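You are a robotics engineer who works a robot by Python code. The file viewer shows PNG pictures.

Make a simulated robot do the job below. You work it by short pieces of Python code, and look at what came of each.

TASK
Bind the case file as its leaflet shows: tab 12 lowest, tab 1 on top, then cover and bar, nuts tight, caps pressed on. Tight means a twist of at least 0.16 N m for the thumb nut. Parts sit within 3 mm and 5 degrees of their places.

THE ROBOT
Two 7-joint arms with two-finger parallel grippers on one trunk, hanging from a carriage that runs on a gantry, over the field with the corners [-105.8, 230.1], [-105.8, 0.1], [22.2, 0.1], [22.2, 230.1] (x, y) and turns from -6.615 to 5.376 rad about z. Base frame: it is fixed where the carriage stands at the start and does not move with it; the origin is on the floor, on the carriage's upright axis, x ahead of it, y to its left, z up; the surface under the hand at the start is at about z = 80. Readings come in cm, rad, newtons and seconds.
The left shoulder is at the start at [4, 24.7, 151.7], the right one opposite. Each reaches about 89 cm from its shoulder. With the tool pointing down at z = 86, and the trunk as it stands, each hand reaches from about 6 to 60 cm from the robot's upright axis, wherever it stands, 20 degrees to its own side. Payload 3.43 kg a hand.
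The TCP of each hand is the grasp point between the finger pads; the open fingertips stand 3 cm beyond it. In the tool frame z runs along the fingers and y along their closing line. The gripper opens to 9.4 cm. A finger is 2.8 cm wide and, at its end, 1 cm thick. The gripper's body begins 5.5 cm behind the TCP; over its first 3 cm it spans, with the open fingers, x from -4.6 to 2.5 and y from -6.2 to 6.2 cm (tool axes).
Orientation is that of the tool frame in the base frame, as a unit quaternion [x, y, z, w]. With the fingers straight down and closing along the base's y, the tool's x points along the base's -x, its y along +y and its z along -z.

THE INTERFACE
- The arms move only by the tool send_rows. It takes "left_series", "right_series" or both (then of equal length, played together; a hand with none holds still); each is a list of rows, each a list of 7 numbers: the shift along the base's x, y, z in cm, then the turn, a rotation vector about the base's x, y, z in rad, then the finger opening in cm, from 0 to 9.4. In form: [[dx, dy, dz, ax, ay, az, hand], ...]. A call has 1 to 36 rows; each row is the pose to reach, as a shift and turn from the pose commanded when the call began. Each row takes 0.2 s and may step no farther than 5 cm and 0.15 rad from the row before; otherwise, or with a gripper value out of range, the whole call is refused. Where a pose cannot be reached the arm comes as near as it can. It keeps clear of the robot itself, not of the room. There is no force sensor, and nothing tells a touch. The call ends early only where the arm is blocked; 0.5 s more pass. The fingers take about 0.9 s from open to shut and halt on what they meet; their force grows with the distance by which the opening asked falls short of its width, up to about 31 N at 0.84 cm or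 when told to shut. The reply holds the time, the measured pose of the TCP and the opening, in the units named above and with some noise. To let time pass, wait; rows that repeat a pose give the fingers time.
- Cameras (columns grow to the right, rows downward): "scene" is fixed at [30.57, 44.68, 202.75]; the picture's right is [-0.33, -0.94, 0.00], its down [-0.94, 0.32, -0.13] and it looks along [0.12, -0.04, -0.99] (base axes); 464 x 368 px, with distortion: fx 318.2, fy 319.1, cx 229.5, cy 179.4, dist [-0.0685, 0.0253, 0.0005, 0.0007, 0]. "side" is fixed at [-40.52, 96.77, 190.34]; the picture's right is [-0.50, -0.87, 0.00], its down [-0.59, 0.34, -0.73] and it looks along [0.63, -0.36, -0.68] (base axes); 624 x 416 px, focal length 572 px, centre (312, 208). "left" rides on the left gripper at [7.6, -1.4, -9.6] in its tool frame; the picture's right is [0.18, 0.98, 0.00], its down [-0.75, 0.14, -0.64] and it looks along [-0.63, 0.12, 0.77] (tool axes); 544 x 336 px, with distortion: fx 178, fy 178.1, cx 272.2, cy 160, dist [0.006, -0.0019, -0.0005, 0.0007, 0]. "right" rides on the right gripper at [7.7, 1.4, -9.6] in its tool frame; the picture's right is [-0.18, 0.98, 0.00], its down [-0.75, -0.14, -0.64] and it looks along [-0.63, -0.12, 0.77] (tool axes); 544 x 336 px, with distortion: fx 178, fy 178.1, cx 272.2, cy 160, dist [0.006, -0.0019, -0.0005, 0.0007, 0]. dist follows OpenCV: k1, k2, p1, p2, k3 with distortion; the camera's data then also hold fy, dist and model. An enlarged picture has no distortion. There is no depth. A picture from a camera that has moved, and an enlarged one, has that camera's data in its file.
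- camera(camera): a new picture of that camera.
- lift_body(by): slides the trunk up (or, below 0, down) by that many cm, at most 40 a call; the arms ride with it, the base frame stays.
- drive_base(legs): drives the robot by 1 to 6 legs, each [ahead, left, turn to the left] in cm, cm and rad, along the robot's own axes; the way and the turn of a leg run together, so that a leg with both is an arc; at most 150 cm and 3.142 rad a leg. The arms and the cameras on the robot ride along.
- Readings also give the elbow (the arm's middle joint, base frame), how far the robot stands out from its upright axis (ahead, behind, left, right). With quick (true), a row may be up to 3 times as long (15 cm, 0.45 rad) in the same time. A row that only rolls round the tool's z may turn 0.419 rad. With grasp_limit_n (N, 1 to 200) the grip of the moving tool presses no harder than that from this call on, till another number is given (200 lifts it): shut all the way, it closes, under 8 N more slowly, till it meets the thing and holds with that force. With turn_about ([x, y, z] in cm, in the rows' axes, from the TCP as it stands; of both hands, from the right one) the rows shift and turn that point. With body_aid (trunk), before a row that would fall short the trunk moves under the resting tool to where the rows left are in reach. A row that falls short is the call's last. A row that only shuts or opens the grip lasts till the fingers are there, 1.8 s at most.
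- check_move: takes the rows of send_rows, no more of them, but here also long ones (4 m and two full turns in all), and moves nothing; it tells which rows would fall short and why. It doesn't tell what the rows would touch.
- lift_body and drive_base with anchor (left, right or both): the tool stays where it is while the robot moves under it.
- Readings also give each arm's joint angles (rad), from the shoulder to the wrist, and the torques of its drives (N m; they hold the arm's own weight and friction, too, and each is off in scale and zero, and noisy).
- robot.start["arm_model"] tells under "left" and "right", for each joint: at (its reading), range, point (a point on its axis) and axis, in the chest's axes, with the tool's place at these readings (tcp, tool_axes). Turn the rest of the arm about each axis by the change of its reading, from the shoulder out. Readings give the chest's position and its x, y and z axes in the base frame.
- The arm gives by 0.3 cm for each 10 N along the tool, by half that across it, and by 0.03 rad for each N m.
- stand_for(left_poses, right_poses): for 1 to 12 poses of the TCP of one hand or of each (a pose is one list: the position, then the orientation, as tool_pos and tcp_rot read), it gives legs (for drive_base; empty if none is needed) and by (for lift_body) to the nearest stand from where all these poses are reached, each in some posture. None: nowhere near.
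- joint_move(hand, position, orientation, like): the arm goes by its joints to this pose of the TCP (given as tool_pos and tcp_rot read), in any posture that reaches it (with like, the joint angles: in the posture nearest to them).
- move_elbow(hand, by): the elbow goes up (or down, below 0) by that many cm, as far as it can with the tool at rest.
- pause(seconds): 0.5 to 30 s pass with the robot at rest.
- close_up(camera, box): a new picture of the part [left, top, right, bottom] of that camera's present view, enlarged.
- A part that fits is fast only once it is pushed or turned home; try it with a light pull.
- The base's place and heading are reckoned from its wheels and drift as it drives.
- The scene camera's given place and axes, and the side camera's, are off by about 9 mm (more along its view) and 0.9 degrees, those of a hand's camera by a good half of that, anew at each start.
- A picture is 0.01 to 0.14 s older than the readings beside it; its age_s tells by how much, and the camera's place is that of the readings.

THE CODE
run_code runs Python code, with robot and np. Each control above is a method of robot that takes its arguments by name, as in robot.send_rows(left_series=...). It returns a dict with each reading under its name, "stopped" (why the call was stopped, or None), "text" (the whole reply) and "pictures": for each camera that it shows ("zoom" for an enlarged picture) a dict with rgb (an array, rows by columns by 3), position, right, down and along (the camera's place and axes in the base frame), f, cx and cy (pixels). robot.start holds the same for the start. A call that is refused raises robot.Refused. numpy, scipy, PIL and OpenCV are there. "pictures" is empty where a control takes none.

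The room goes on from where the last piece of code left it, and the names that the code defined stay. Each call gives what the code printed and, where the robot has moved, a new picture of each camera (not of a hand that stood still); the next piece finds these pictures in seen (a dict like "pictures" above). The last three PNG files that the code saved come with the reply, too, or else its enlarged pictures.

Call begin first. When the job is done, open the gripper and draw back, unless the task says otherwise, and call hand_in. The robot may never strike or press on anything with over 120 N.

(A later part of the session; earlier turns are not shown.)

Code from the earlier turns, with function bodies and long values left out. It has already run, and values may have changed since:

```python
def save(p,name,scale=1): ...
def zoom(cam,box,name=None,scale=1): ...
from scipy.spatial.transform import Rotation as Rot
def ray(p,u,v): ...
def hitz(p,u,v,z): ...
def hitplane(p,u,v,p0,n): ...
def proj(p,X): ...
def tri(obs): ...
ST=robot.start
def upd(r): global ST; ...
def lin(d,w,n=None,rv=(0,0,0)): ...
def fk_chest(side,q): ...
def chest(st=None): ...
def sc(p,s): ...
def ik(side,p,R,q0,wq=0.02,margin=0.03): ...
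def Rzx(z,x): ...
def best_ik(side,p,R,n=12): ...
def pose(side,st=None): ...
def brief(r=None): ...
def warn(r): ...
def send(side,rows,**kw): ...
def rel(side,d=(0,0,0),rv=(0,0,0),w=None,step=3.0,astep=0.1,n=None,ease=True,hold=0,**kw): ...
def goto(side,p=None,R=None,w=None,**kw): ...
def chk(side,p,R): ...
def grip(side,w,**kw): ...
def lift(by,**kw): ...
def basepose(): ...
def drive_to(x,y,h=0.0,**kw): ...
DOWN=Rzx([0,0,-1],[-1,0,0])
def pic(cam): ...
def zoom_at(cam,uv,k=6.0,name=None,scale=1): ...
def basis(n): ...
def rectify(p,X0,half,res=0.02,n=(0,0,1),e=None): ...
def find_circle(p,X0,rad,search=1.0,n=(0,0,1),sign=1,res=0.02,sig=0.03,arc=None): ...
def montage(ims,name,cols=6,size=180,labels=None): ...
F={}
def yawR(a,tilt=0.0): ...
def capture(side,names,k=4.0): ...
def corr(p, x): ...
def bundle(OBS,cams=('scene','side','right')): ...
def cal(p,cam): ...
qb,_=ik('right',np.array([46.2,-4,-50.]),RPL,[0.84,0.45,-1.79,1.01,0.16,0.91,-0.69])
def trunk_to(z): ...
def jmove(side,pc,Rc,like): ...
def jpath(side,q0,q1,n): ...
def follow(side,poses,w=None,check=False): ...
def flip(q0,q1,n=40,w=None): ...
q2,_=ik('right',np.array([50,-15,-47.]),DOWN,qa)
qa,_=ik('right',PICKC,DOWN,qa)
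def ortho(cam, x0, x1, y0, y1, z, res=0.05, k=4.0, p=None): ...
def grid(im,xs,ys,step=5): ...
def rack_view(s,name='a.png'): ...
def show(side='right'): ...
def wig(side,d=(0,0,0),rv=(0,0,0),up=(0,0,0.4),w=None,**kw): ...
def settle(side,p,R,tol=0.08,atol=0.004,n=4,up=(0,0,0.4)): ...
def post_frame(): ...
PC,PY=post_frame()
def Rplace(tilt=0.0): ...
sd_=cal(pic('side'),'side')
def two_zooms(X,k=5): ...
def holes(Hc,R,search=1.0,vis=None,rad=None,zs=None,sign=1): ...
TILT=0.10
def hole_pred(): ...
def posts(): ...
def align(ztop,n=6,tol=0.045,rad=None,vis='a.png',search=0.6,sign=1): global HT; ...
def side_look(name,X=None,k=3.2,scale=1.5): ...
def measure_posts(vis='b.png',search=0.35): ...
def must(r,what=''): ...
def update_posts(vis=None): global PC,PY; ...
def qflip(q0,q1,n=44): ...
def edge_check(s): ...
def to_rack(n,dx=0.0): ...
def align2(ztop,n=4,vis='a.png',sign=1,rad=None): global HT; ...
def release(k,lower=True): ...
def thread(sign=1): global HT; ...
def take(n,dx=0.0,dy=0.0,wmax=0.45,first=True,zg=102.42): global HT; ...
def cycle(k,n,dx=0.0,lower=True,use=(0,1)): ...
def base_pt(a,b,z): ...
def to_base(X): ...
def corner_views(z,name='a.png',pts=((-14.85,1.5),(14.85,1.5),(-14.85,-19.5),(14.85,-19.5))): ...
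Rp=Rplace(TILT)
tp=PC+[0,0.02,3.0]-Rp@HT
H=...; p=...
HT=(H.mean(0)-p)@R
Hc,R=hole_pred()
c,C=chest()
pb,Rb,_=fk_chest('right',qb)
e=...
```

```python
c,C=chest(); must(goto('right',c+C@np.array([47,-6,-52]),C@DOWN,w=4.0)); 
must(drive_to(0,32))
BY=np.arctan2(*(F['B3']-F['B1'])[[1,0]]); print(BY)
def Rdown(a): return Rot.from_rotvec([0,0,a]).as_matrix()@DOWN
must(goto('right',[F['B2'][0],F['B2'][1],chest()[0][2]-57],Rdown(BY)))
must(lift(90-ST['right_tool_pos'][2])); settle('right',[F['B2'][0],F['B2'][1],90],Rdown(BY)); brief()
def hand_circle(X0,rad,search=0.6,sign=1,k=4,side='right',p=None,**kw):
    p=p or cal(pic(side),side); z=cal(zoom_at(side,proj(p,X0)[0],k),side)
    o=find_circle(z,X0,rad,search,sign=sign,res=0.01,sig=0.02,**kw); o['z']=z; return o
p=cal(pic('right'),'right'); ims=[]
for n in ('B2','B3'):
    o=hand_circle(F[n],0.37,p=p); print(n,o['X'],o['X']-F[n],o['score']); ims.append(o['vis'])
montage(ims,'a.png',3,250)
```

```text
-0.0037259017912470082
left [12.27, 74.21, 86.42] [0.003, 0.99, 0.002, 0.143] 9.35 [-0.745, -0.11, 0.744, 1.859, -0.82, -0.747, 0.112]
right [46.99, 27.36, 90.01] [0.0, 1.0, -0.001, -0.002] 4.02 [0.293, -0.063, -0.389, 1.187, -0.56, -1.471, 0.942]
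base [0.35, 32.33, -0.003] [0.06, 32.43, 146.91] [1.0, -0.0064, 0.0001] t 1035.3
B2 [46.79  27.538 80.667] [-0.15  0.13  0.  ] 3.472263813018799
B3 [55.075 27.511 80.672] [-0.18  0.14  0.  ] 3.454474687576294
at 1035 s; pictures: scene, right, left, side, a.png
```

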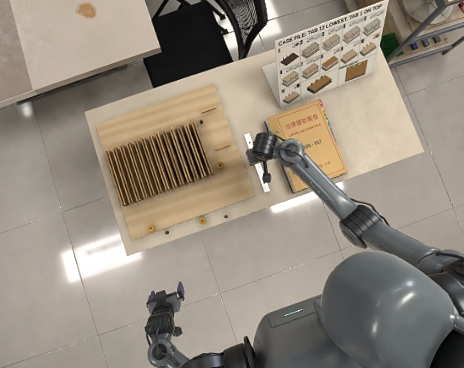

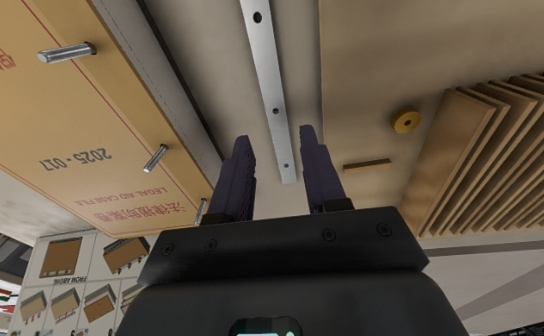

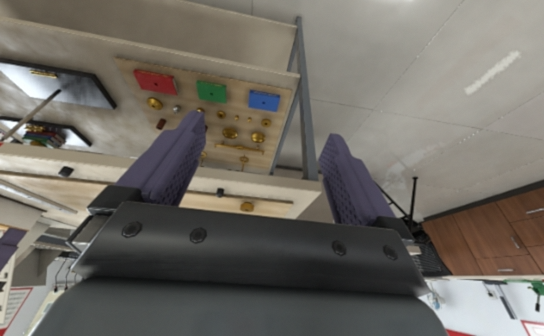

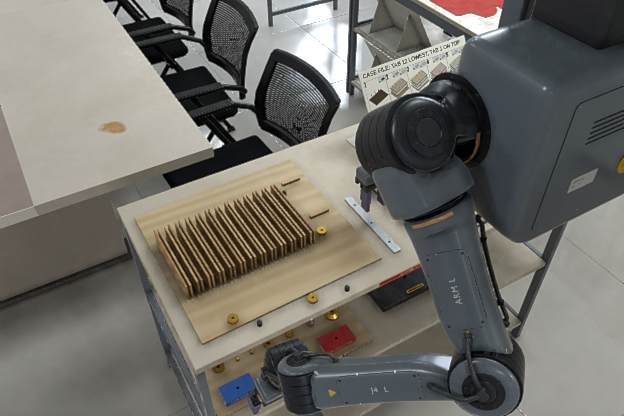

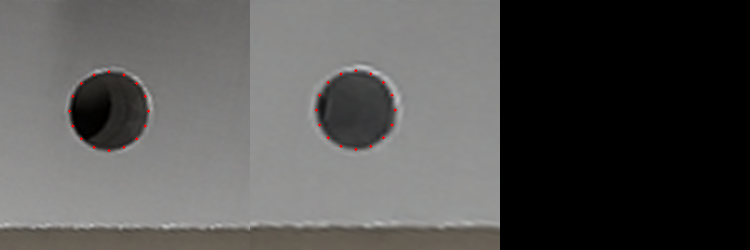

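```python
tgt=np.array([46.79,27.54,84.5])
must(lift(84.5-ST['right_tool_pos'][2])); settle('right',tgt,Rdown(BY),n=2); show()
must(rel('right',[0,0,83.15-ST['right_tool_pos'][2]],n=4,hold=1)); show()
z=zoom('right',[200,60,350,190],'a.png',1.5)
grip('right',0); show(); print(ST['right_width'])
must(rel('right',[0,0,3],n=6)); show(); print(ST['right_width'])
z=zoom('right',[170,0,380,200],'b.png',2)
```

```text
[46.71 27.42 84.59] [ 0.004  0.    -0.012] [0.284, -0.063, -0.387, 1.197, -0.553, -1.464, 0.942] [0.08, 32.42, 141.53]
[46.83 27.47 83.73] [-0.004  0.002 -0.01 ] [0.298, -0.056, -0.415, 1.161, -0.534, -1.442, 0.946] [0.07, 32.39, 141.56]
[47.12 27.43 83.82] [ 0.002 -0.002 -0.006] [0.298, -0.058, -0.408, 1.159, -0.536, -1.436, 0.941] [0.04, 32.42, 141.49]
0.0
[46.77 27.43 86.12] [ 0.002 -0.002 -0.006] [0.269, -0.075, -0.361, 1.251, -0.564, -1.52, 0.934] [-0.01, 32.47, 141.53]
0.0
at 1043 s; pictures: scene, right, left, side, a.png, b.png
```

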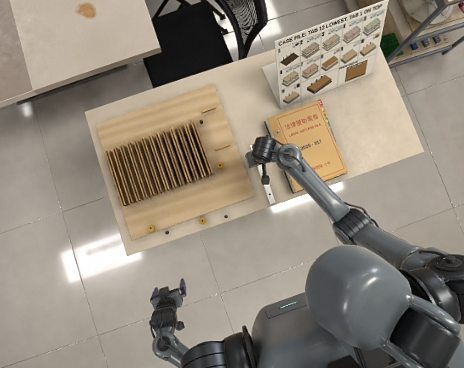

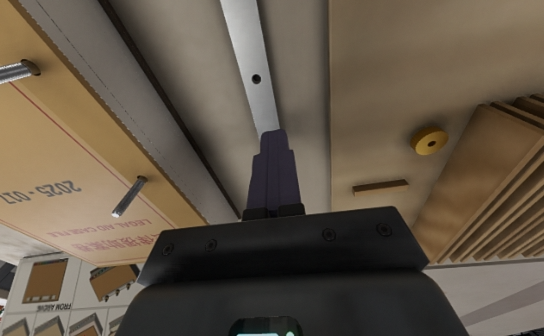

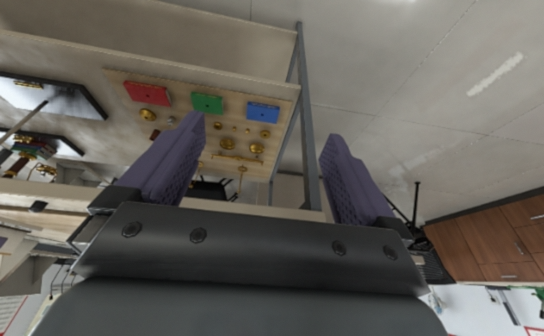

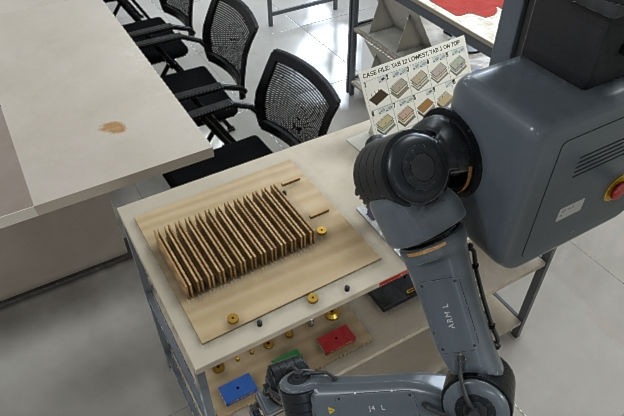

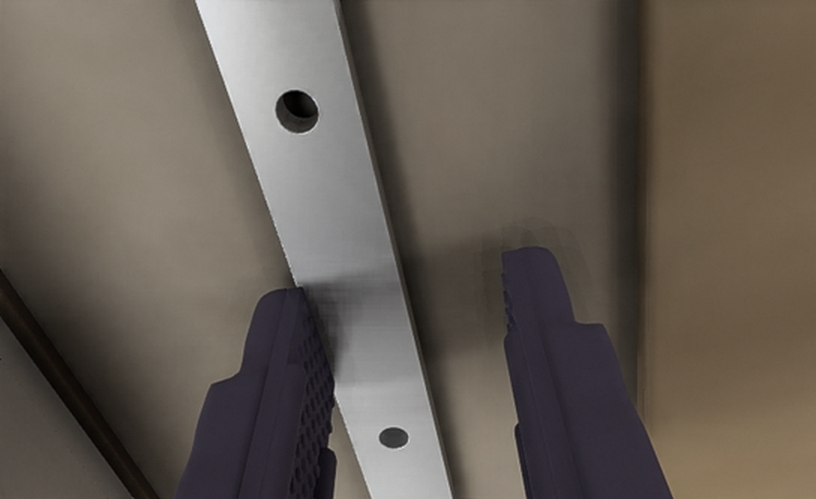

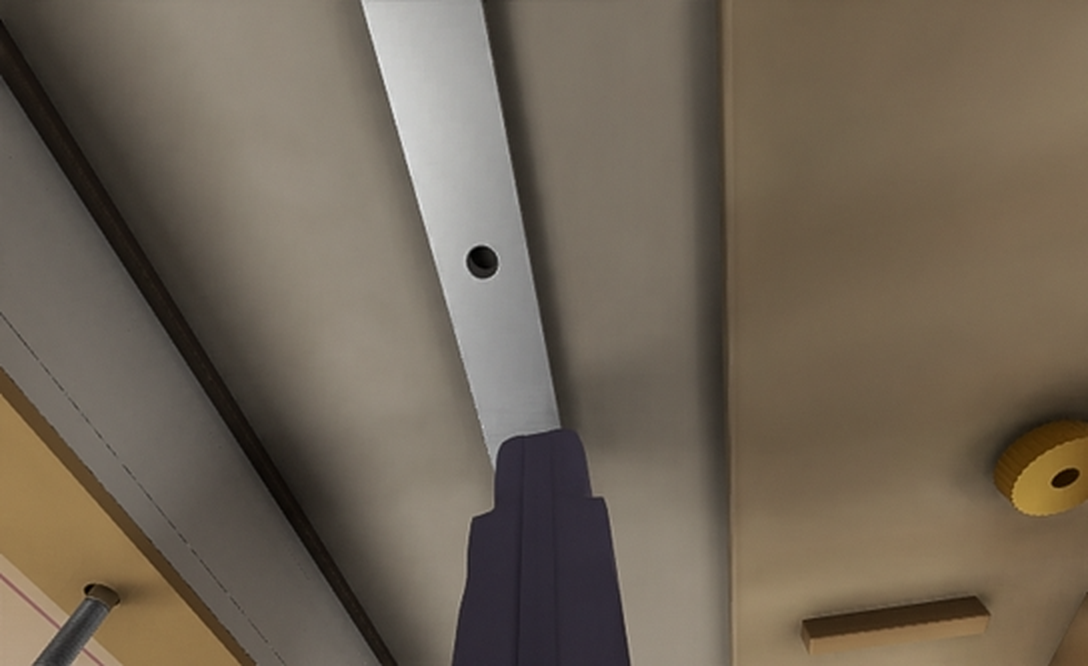

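```python
must(rel('right',[0,0,8],w=4.5)); must(lift(10))
must(drive_to(-18,20))
im,xs,ys=ortho('scene',26,76,-10,78,80.67,0.07,k=3)
save(grid(im,xs,ys),'a.png')
update_posts()
```

```text
posts moved [[0.01, 0.0], [0.0, 0.01], [0.0, 0.0]] [8.32 8.33]
at 1048 s; pictures: scene, right, left, side, a.png
```

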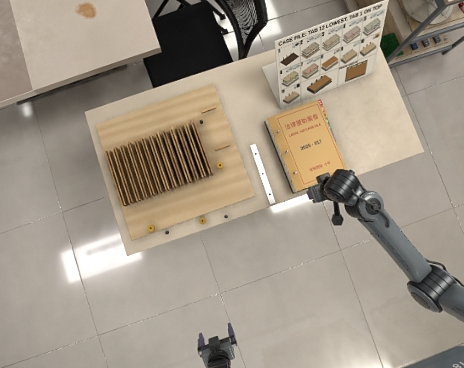

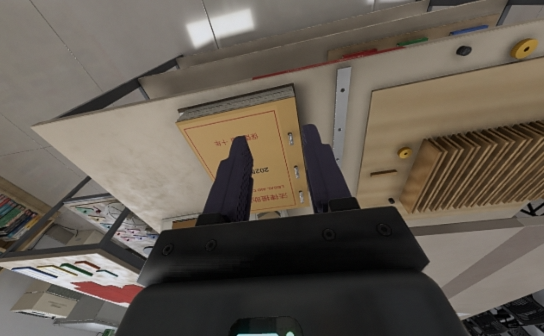

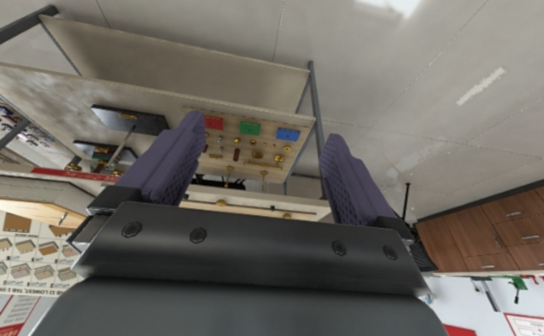

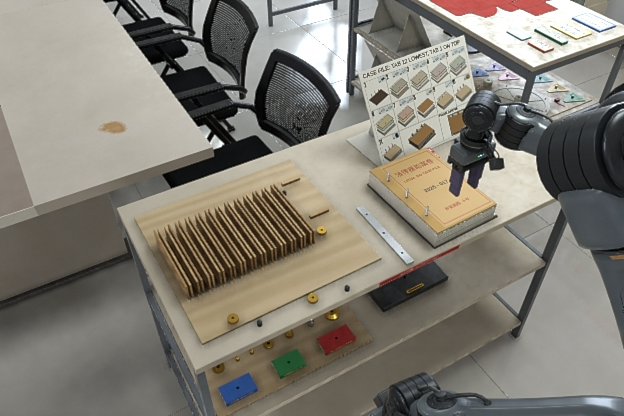

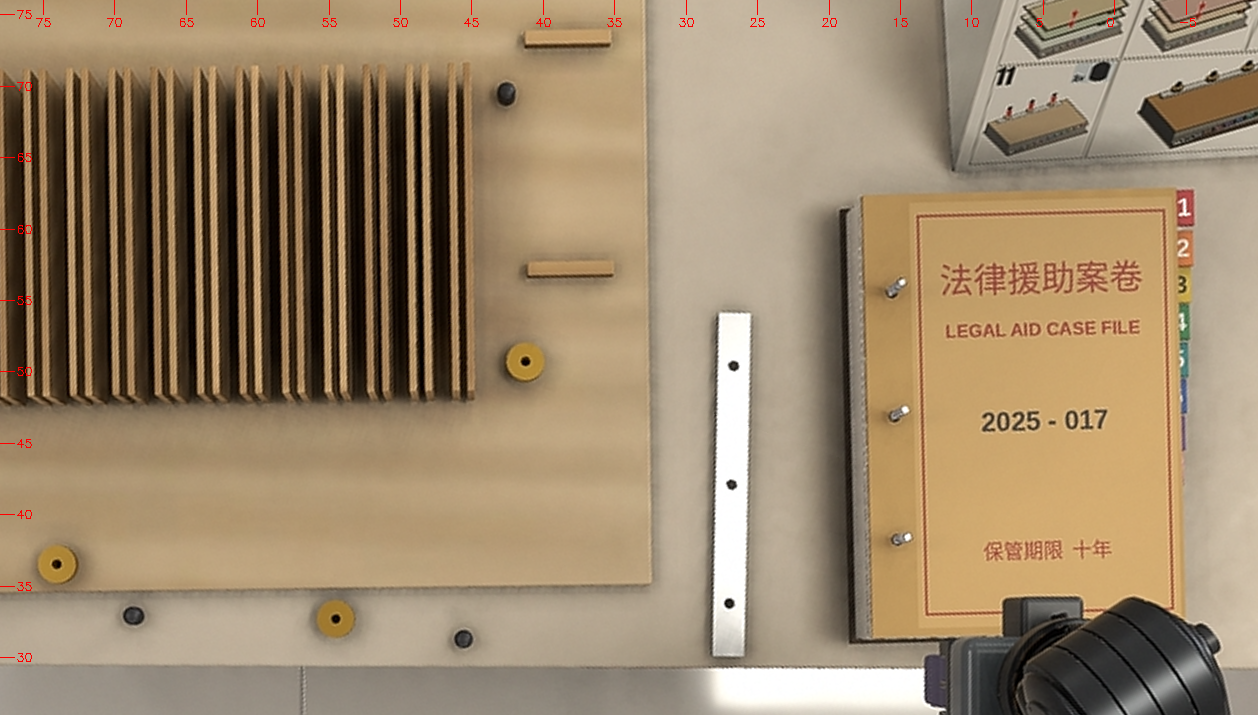

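```python
zs=two_zooms(np.array([42.1,26.8,80.67]))
for n,X in zip(('B1','B2','B3'),([33.8,27,80.67],[42.1,26.8,80.67],[50.4,26.7,80.67])):
    o=[find_circle(z,np.array(X),0.37,0.6) for z in zs]; F[n],e=tri([(z,*q['uv']) for z,q in zip(zs,o)]); print(n,F[n],e)
BY=np.arctan2(*(F['B3']-F['B1'])[[1,0]]); print(BY)
must(drive_to(-4,32))
must(goto('right',[F['B2'][0],F['B2'][1],chest()[0][2]-57],Rdown(BY)))
must(lift(85.2-ST['right_tool_pos'][2])); settle('right',[F['B2'][0],F['B2'][1],85.2],Rdown(BY),n=3); show()
p=cal(pic('right'),'right'); ims=[]
for n in ('B2','B3'):
    o=hand_circle(F[n],0.37,p=p); print(n,o['X'],o['X']-F[n],o['score']); ims.append(o['vis'])
montage(ims,'a.png',3,250)
```

```text
B1 [33.755 26.956 80.684] [0.007947770775940687, 0.007947770775930903]
B2 [42.074 26.796 80.684] [0.008004214741685025, 0.008004214741672051]
B3 [50.413 26.628 80.664] [0.013978539244497015, 0.013978539244483263]
-0.019668562775360075
[41.96 26.95 85.25] [ 0.004  0.    -0.02 ] [0.213, -0.077, -0.401, 1.265, -0.18, -1.489, 0.607] [-4.27, 32.14, 142.45]
B2 [41.994 26.976 80.684] [-0.08  0.18  0.  ] 2.3022422790527344
B3 [50.363 26.818 80.664] [-0.05  0.19  0.  ] 3.65385365486145
at 1057 s; pictures: scene, right, left, side, a.png
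```

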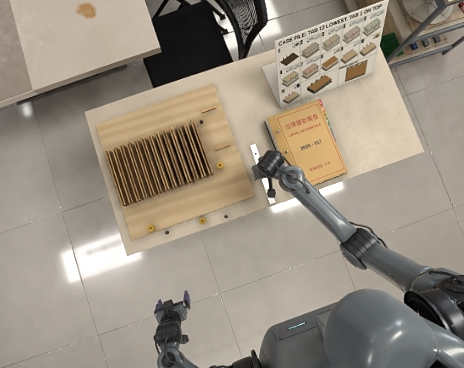

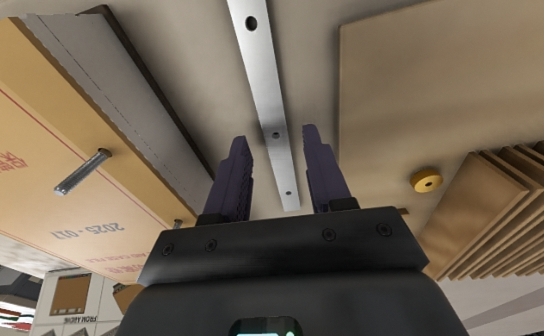

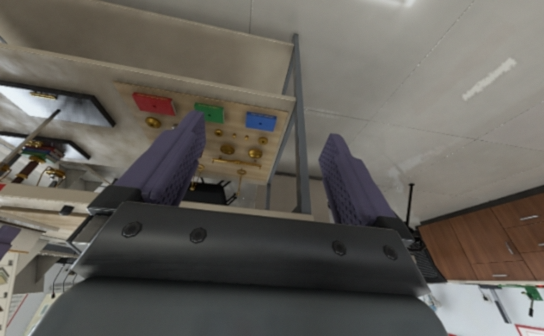

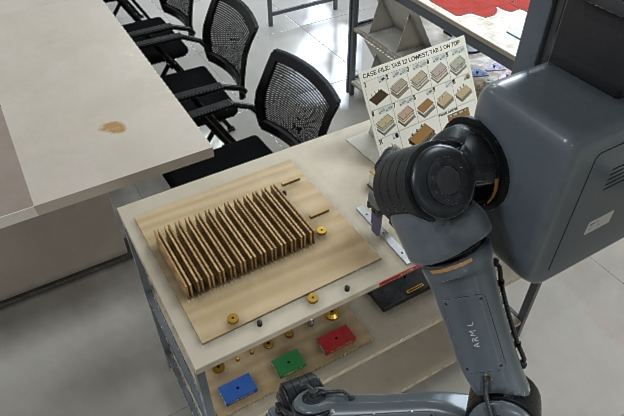

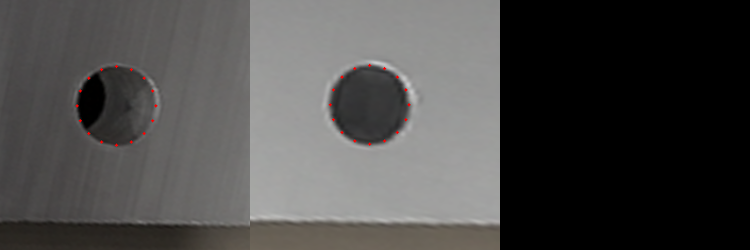

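```python
must(rel('right',[0.03,0.03,83.22-ST['right_tool_pos'][2]],n=5,hold=1)); show()
o=hand_circle(np.array([42.0,26.97,80.67]),0.37); print(o['X'],o['score'])
z=zoom('right',[200,60,350,190],'a.png',1.5)
if o['score']>1.5:
    grip('right',0); show(); print(ST['right_width'])
    must(rel('right',[0,0,3],n=6)); show(); print(ST['right_width'])
    z=zoom('right',[170,0,380,215],'b.png',2)
```

```text
[42.01 26.81 83.27] [ 0.004 -0.002 -0.02 ] [0.23, -0.077, -0.412, 1.19, -0.171, -1.428, 0.607] [-4.27, 32.14, 142.45]
[42.02 26.87 80.67] 2.545015573501587
[41.98 26.85 83.29] [ 0.006 -0.002 -0.02 ] [0.229, -0.077, -0.412, 1.192, -0.171, -1.428, 0.607] [-4.27, 32.14, 142.45]
2.13
[42.13 26.89 86.14] [ 0.004 -0.002 -0.02 ] [0.209, -0.08, -0.396, 1.295, -0.178, -1.515, 0.602] [-4.27, 32.14, 142.45]
2.13
at 1061 s; pictures: scene, right, side, a.png, b.png
```

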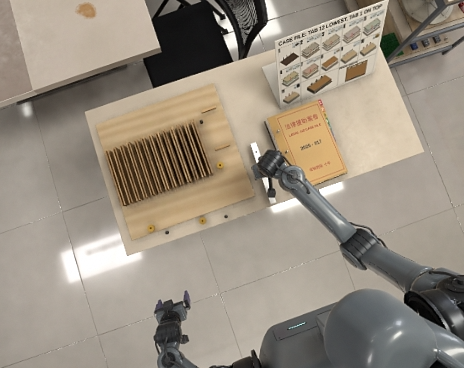

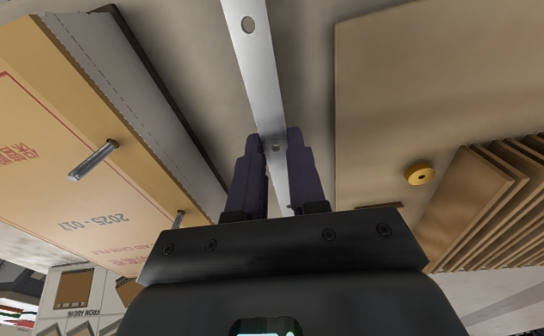

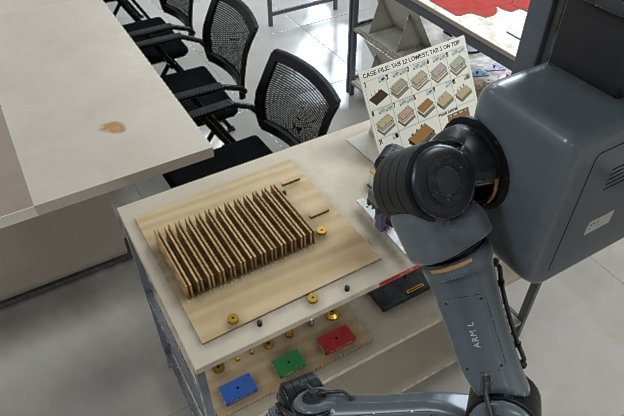

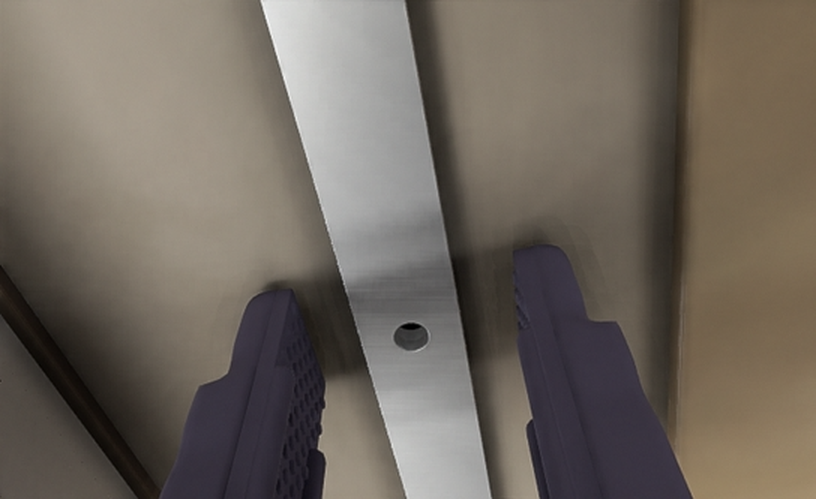

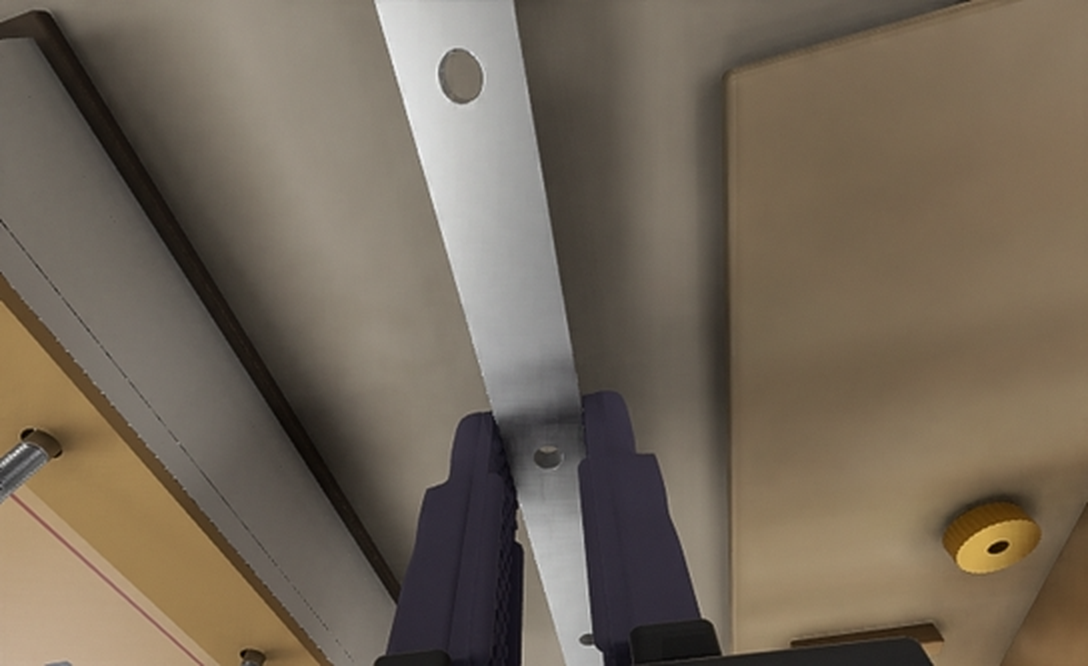

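```python
must(rel('right',[0,0,5])); must(lift(6)); must(drive_to(-1,14))
BT=np.array([0,0,2.62])
must(goto('right',[PC[0],PC[1],ST['right_tool_pos'][2]],Rdown(PY)))
must(lift(94.0-ST['right_tool_pos'][2])); settle('right',[PC[0],PC[1],94.0],Rdown(PY),n=2); brief()
p,R=pose('right'); Hc=p+R@BT
zs=two_zooms(Hc); save(zs[0],'a.png',2); save(zs[1],'b.png',1.5)
```

```text
left [10.88, 55.62, 84.56] [0.0, 0.99, 0.002, 0.143] 9.35 [-0.745, -0.11, 0.745, 1.861, -0.822, -0.747, 0.113]
right [46.23, 16.67, 94.13] [-0.012, 1.0, 0.0, -0.002] 2.14 [0.389, -0.197, -0.407, 1.148, -0.782, -1.592, 1.21]
base [-1.02, 13.39, 0.002] [-1.1, 13.73, 145.17] [1.0, 0.0009, -0.0001] t 1071.7
at 1072 s; pictures: scene, right, left, side, a.png, b.png
```

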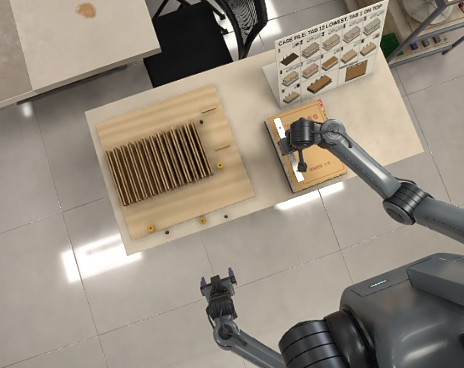

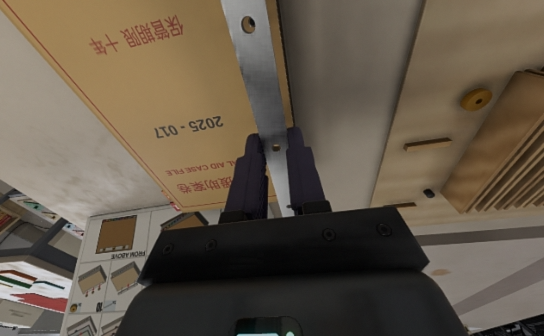

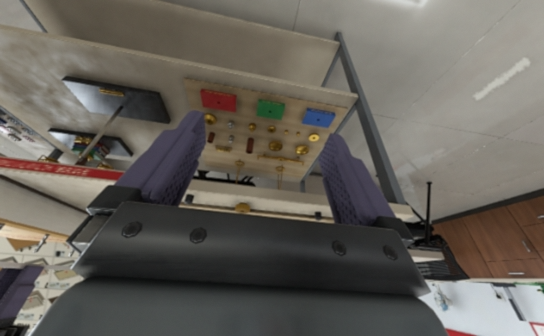

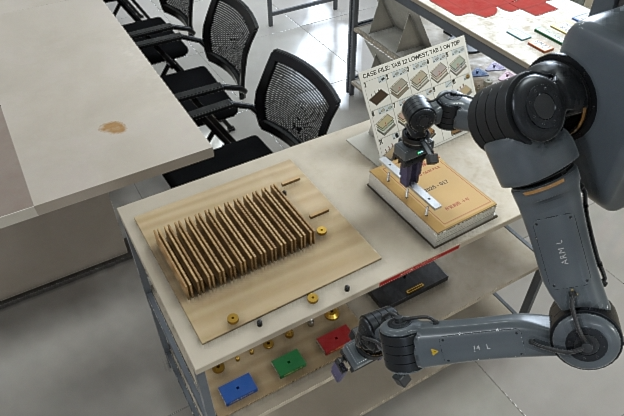

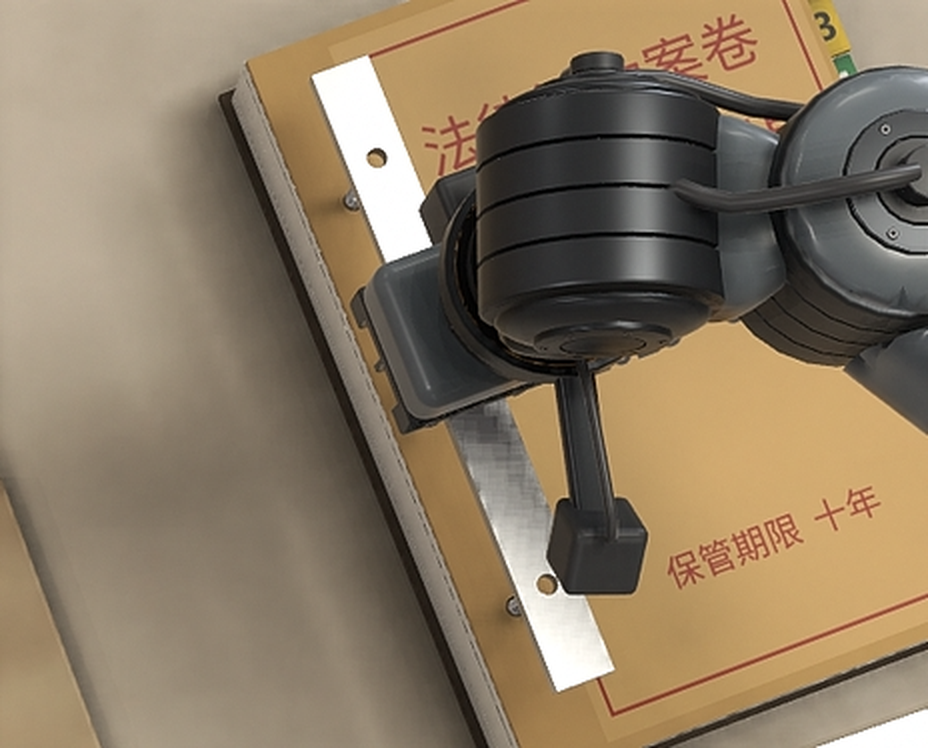

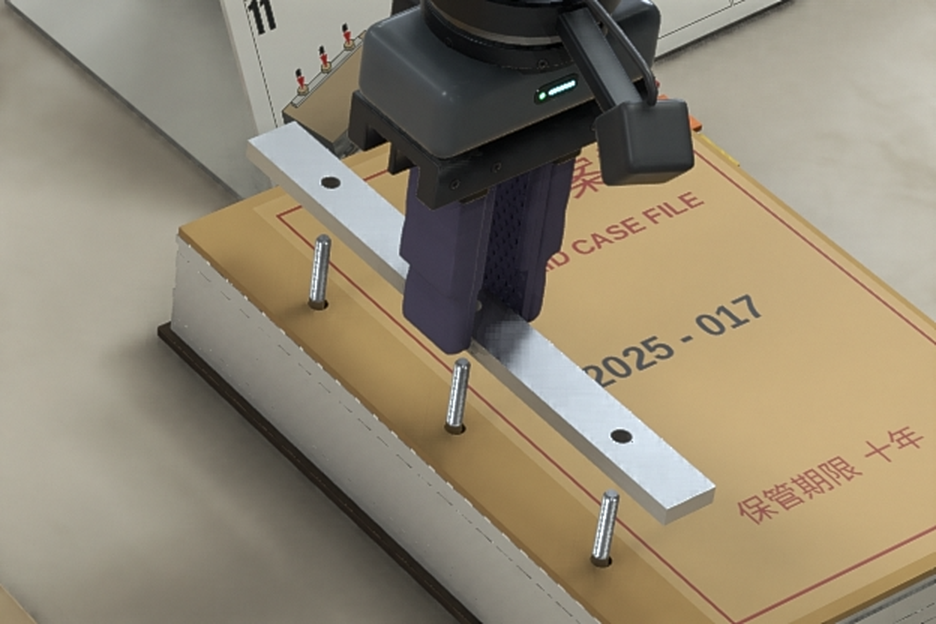

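```python
def bar_holes(vis='a.png',search=0.5):
    p,R=pose('right'); Hc=p+R@BT; zs=two_zooms(Hc); out=[];ims=[];es=[];ss=[]
    for k in(-1,1):
        X0=Hc-R[:,0]*8.32*k
        o=[find_circle(z,X0,0.37,search) for z in zs]; X,e=tri([(z,*q['uv']) for z,q in zip(zs,o)])
        o=[find_circle(z,X,0.37,0.15,res=0.01,sig=0.025) for z in zs]; X,e=tri([(z,*q['uv']) for z,q in zip(zs,o)])
        out.append(X);ims+=[q['vis'] for q in o];es.append(max(e));ss+=[q['score'] for q in o]
    montage(ims,vis,4,200); return np.array(out),max(es),min(ss)
H,e,s_=bar_holes(); p,R=pose('right'); BT=(H.mean(0)-p)@R; print(H,BT,e,s_)
must(rel('right',PC+[0,0,1.2]-H.mean(0),n=3)); wig('right')
for i,g in enumerate([1,0.7,0.45,0.33]):
    H,e,s_=bar_holes(); p,R=pose('right'); E=(posts()[[0,2]]-H)[:,:2]; print(E.round(2).tolist(),H[:,2].round(2),round(e,2),round(s_,1))
    assert e<0.1 and s_>1
    dyaw=(E[1,1]-E[0,1])/16.64; roll=(H[1,2]-H[0,2])/16.64
    must(wig('right',np.r_[E.mean(0),PC[2]+1.15-H[:,2].mean()]*g,np.array([0,roll,dyaw])*g))
must(rel('right',[0,0,-1.8],n=12,ease=False,hold=1)); show(); print(ST['right_width'])
p,R=pose('right'); zs=two_zooms(p+R@BT); save(zs[1],'b.png',1.5)
```

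```text
[[37.931 16.526 91.588]
 [54.572 16.827 91.518]] [-0.032  0.006  2.577] 0.013834519718219076 3.349813938140869
[[-0.05, -0.06], [-0.06, 0.03]] [90.25 90.15] 0.02 2.9
[[0.12, 0.06], [0.12, -0.02]] [89.87 89.93] 0.02 1.6
[[0.01, -0.1], [0.0, -0.02]] [90.03 90.1 ] 0.02 2.2
[[0.0, -0.08], [-0.03, 0.03]] [89.91 89.94] 0.02 2.0
[46.11 16.64 90.87] [0.002 0.    0.028] [0.419, -0.159, -0.494, 1.052, -0.714, -1.47, 1.197] [-1.1, 13.74, 145.17]
2.14
at 1081 s; pictures: scene, right, side, a.png, b.png
```

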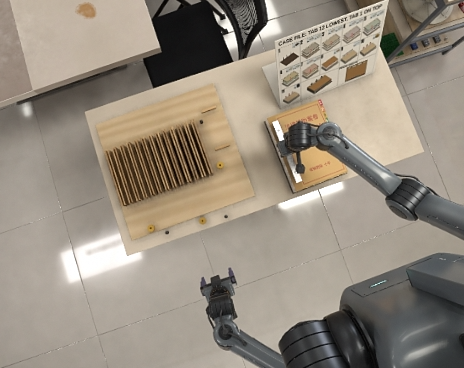

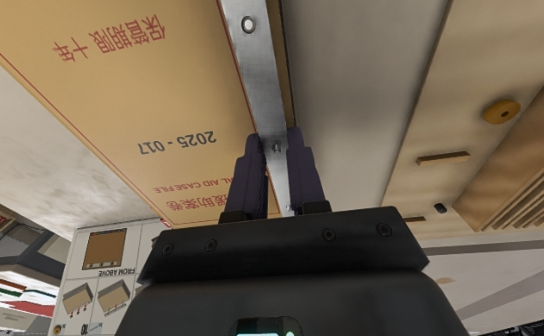

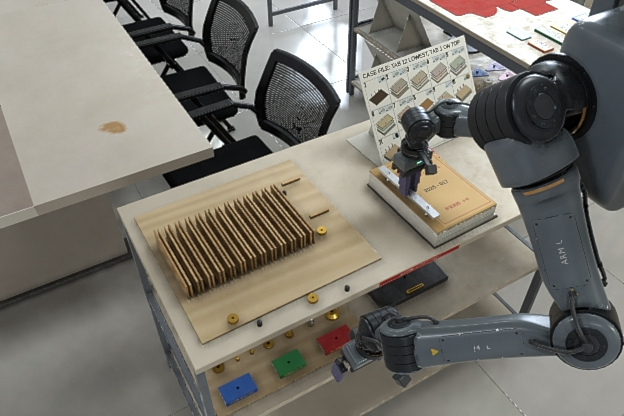

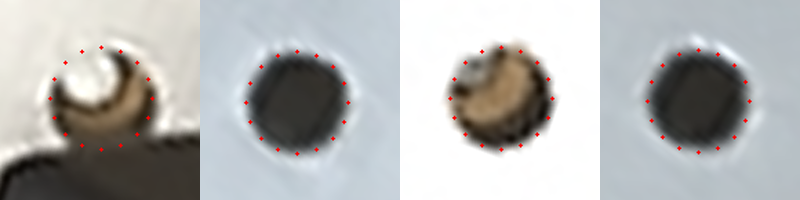

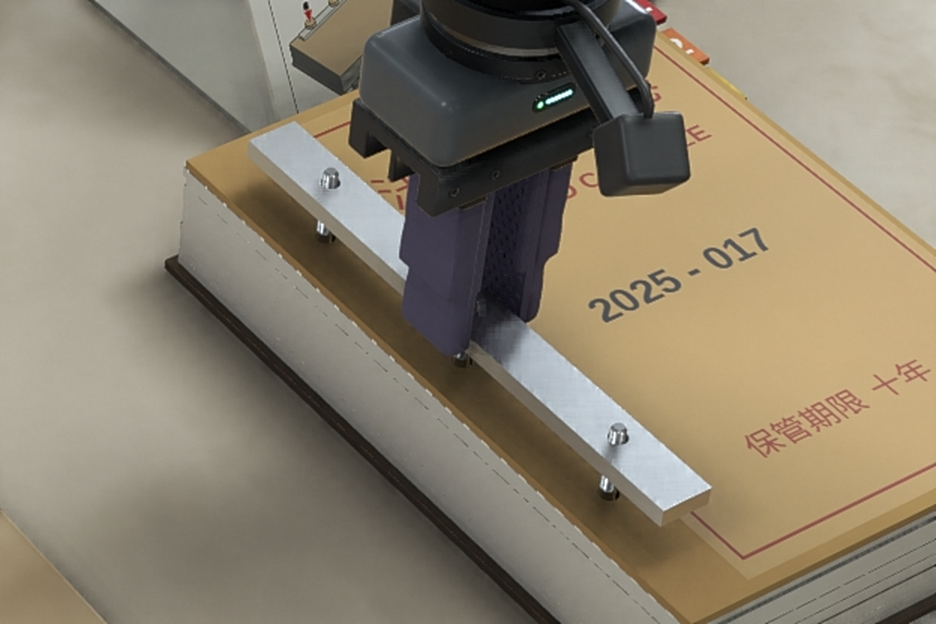

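```python
must(rel('right',[0,0,88.78-ST['right_tool_pos'][2]],n=10,ease=False,hold=1)); show()
grip('right',3.6); must(rel('right',[0,0,6],n=5))
p=cal(pic('right'),'right'); ims=[]
for n in ('P2','P3'):
    o=hand_circle(F[n],0.21,0.4,sign=0,p=p); print(n,o['X'],o['X']-F[n],o['score']); ims.append(o['vis'])
montage(ims,'a.png',3,250)
must(lift(8)); must(drive_to(-14,14))
z=side_look('b.png',[46,12,86],4.5)
update_posts()
```

```text
[46.26 16.63 89.12] [-0.002  0.01   0.03 ] [0.443, -0.155, -0.525, 0.979, -0.679, -1.412, 1.18] [-1.1, 13.71, 145.2]
P2 [46.205 16.761 88.919] [-0.02  0.06  0.  ] 1.6746175289154053
P3 [54.569 16.972 88.885] [0.02 0.09 0.  ] 1.5474684238433838
posts moved [[0.0, 0.02], [0.0, 0.02], [-0.02, 0.02]] [8.32 8.31]
at 1088 s; pictures: scene, right, left, side, a.png, b.png
```

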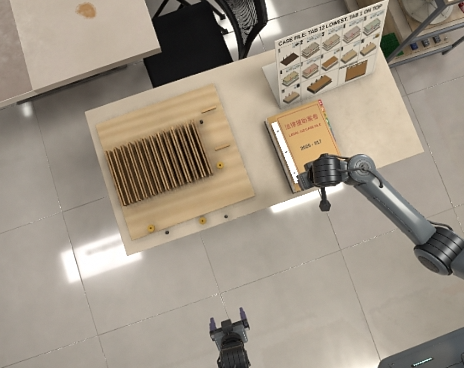

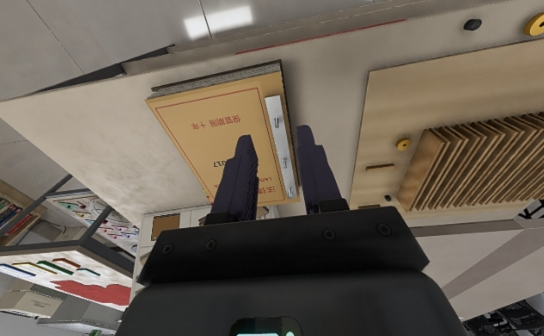

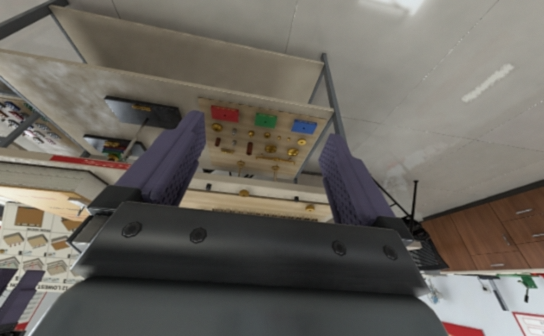

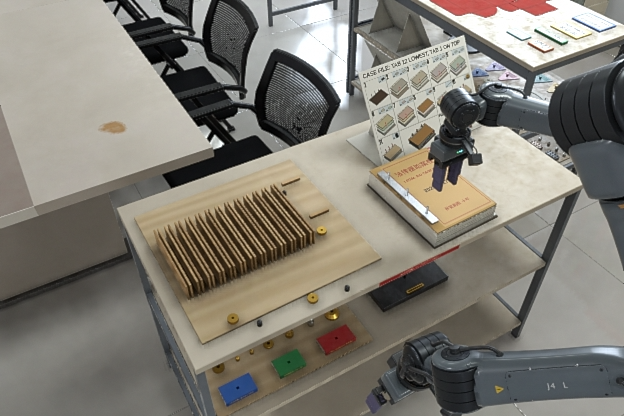

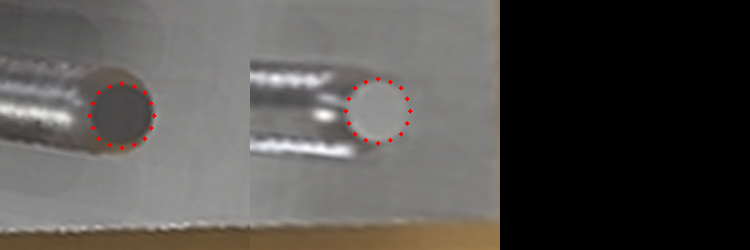

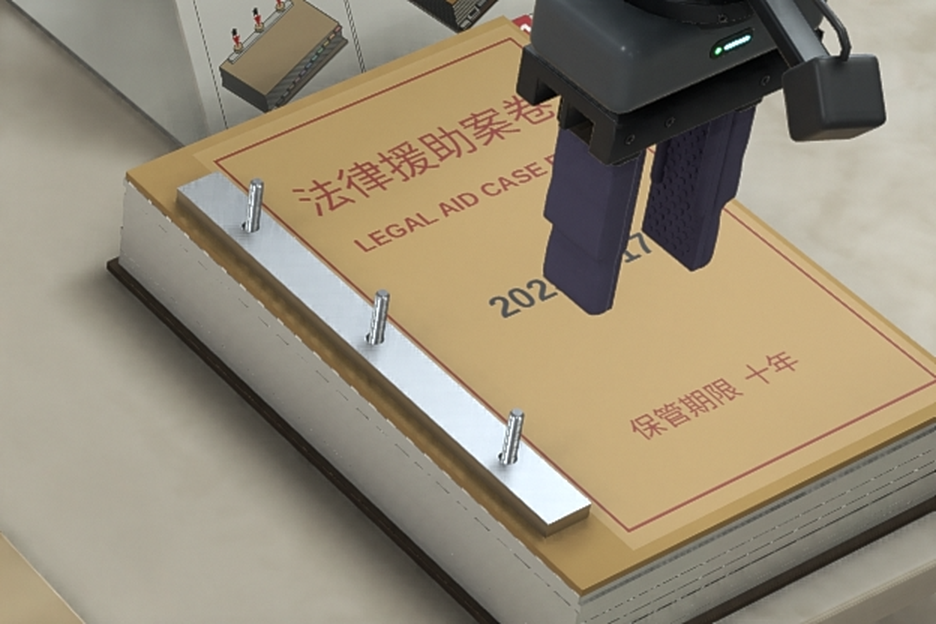

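```python
must(drive_to(-22,8))
corner_views(86.15,'a.png',pts=((-12.05,1.1),(-12.05,-1.1),(12.05,1.1),(12.05,-1.1)))
z=zoom_at('side',proj(sd_,base_pt(-9,0,86))[0],8,'b.png',1.5)
```

```text
at 1090 s; pictures: scene, right, left, side, a.png, b.png
```

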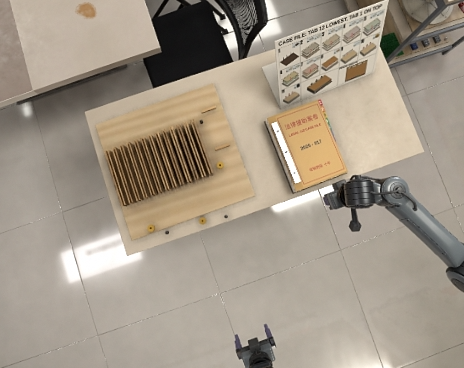

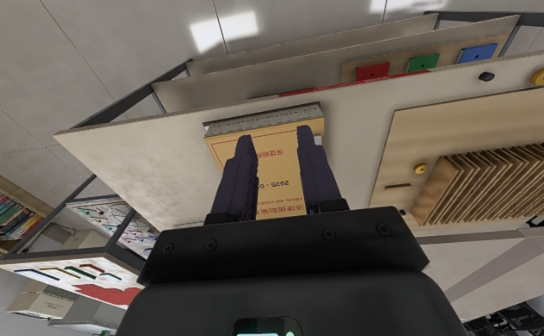

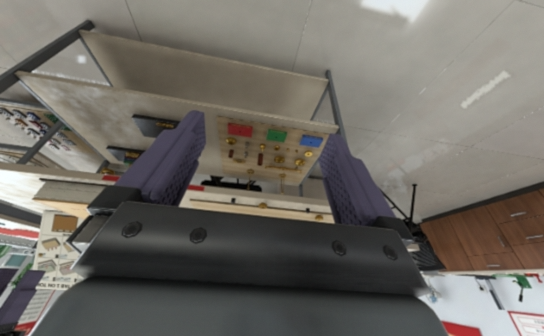

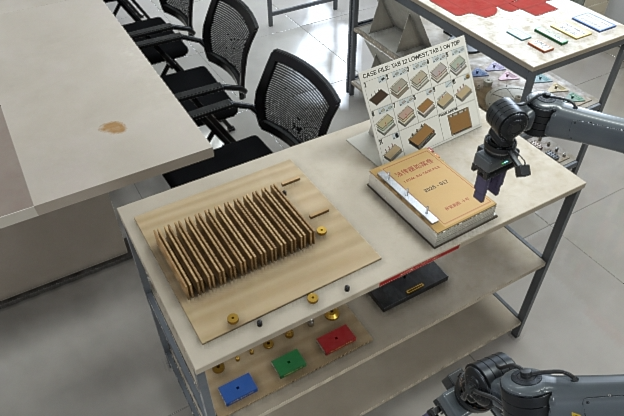

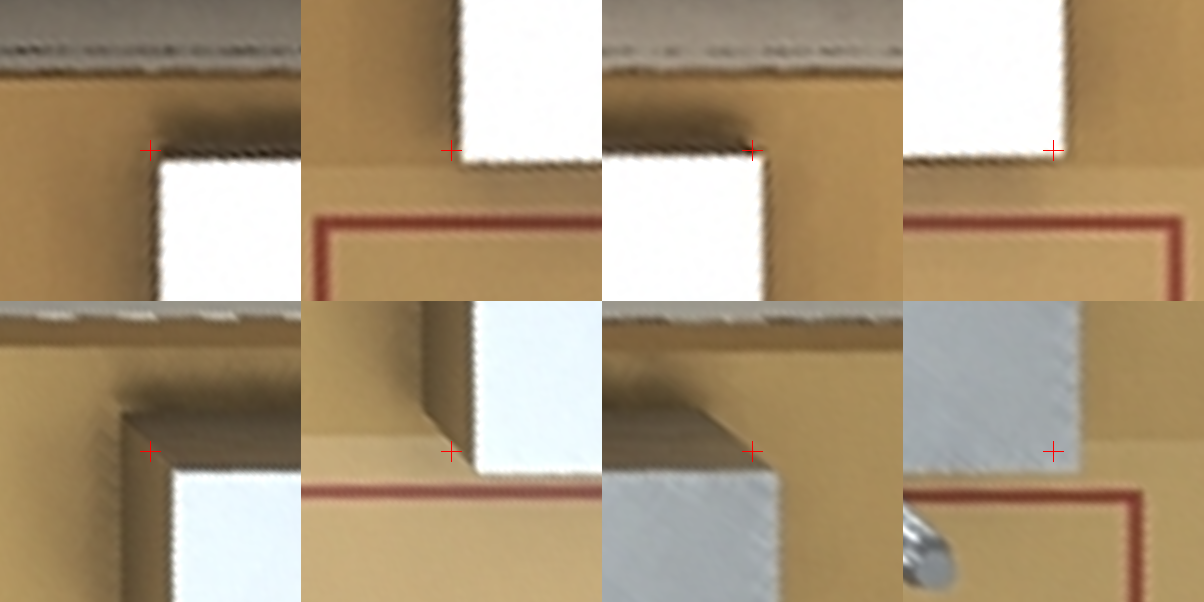

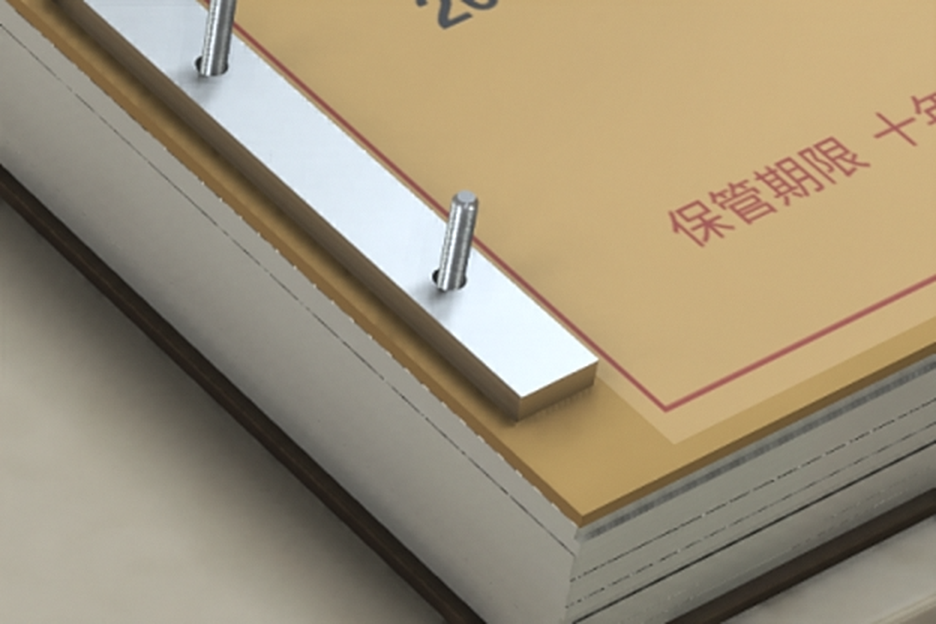

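```python
WORK=np.array([46,-8,-57.])
def work_pose(yaw=0.0,w=None,pc=None):
    c,C=chest(); return must(goto('right',c+C@(WORK if pc is None else np.array(pc,float)),Rdown(yaw),w=w))
def hover_part(X,yaw,w,zh):
    # X: top centre of the part
    must(drive_to(X[0]-WORK[0],X[1]-WORK[1]))
    must(goto('right',[X[0],X[1],ST['right_tool_pos'][2]],Rdown(yaw),w=w))
    must(lift(zh-ST['right_tool_pos'][2])); must(settle('right',[X[0],X[1],zh],Rdown(yaw),n=2))
def nut_center(X,search=0.8):
    p=cal(pic('right'),'right'); z=cal(zoom_at('right',proj(p,X)[0],4),'right')
    o=find_circle(z,X,0.33,search,sign=1,res=0.01,sig=0.02); return o
must(trunk_to(155) or {}); work_pose(0,4.6)
hover_part(F['N2'],0,4.6,86.2); show()
o=nut_center(F['N2']); print(o['X'],o['X']-F['N2'],o['score']); montage([o['vis']],'a.png',1,300)
```

```text
[32.68 54.5  86.16] [0.002 0.    0.   ] [0.298, 0.0, -0.346, 1.206, -0.874, -1.44, 1.203] [-13.67, 62.33, 143.12]
[32.494 54.472 81.144] [-0.19  0.    0.  ] 1.3255109786987305
at 1101 s; pictures: scene, right, left, side, a.png
```

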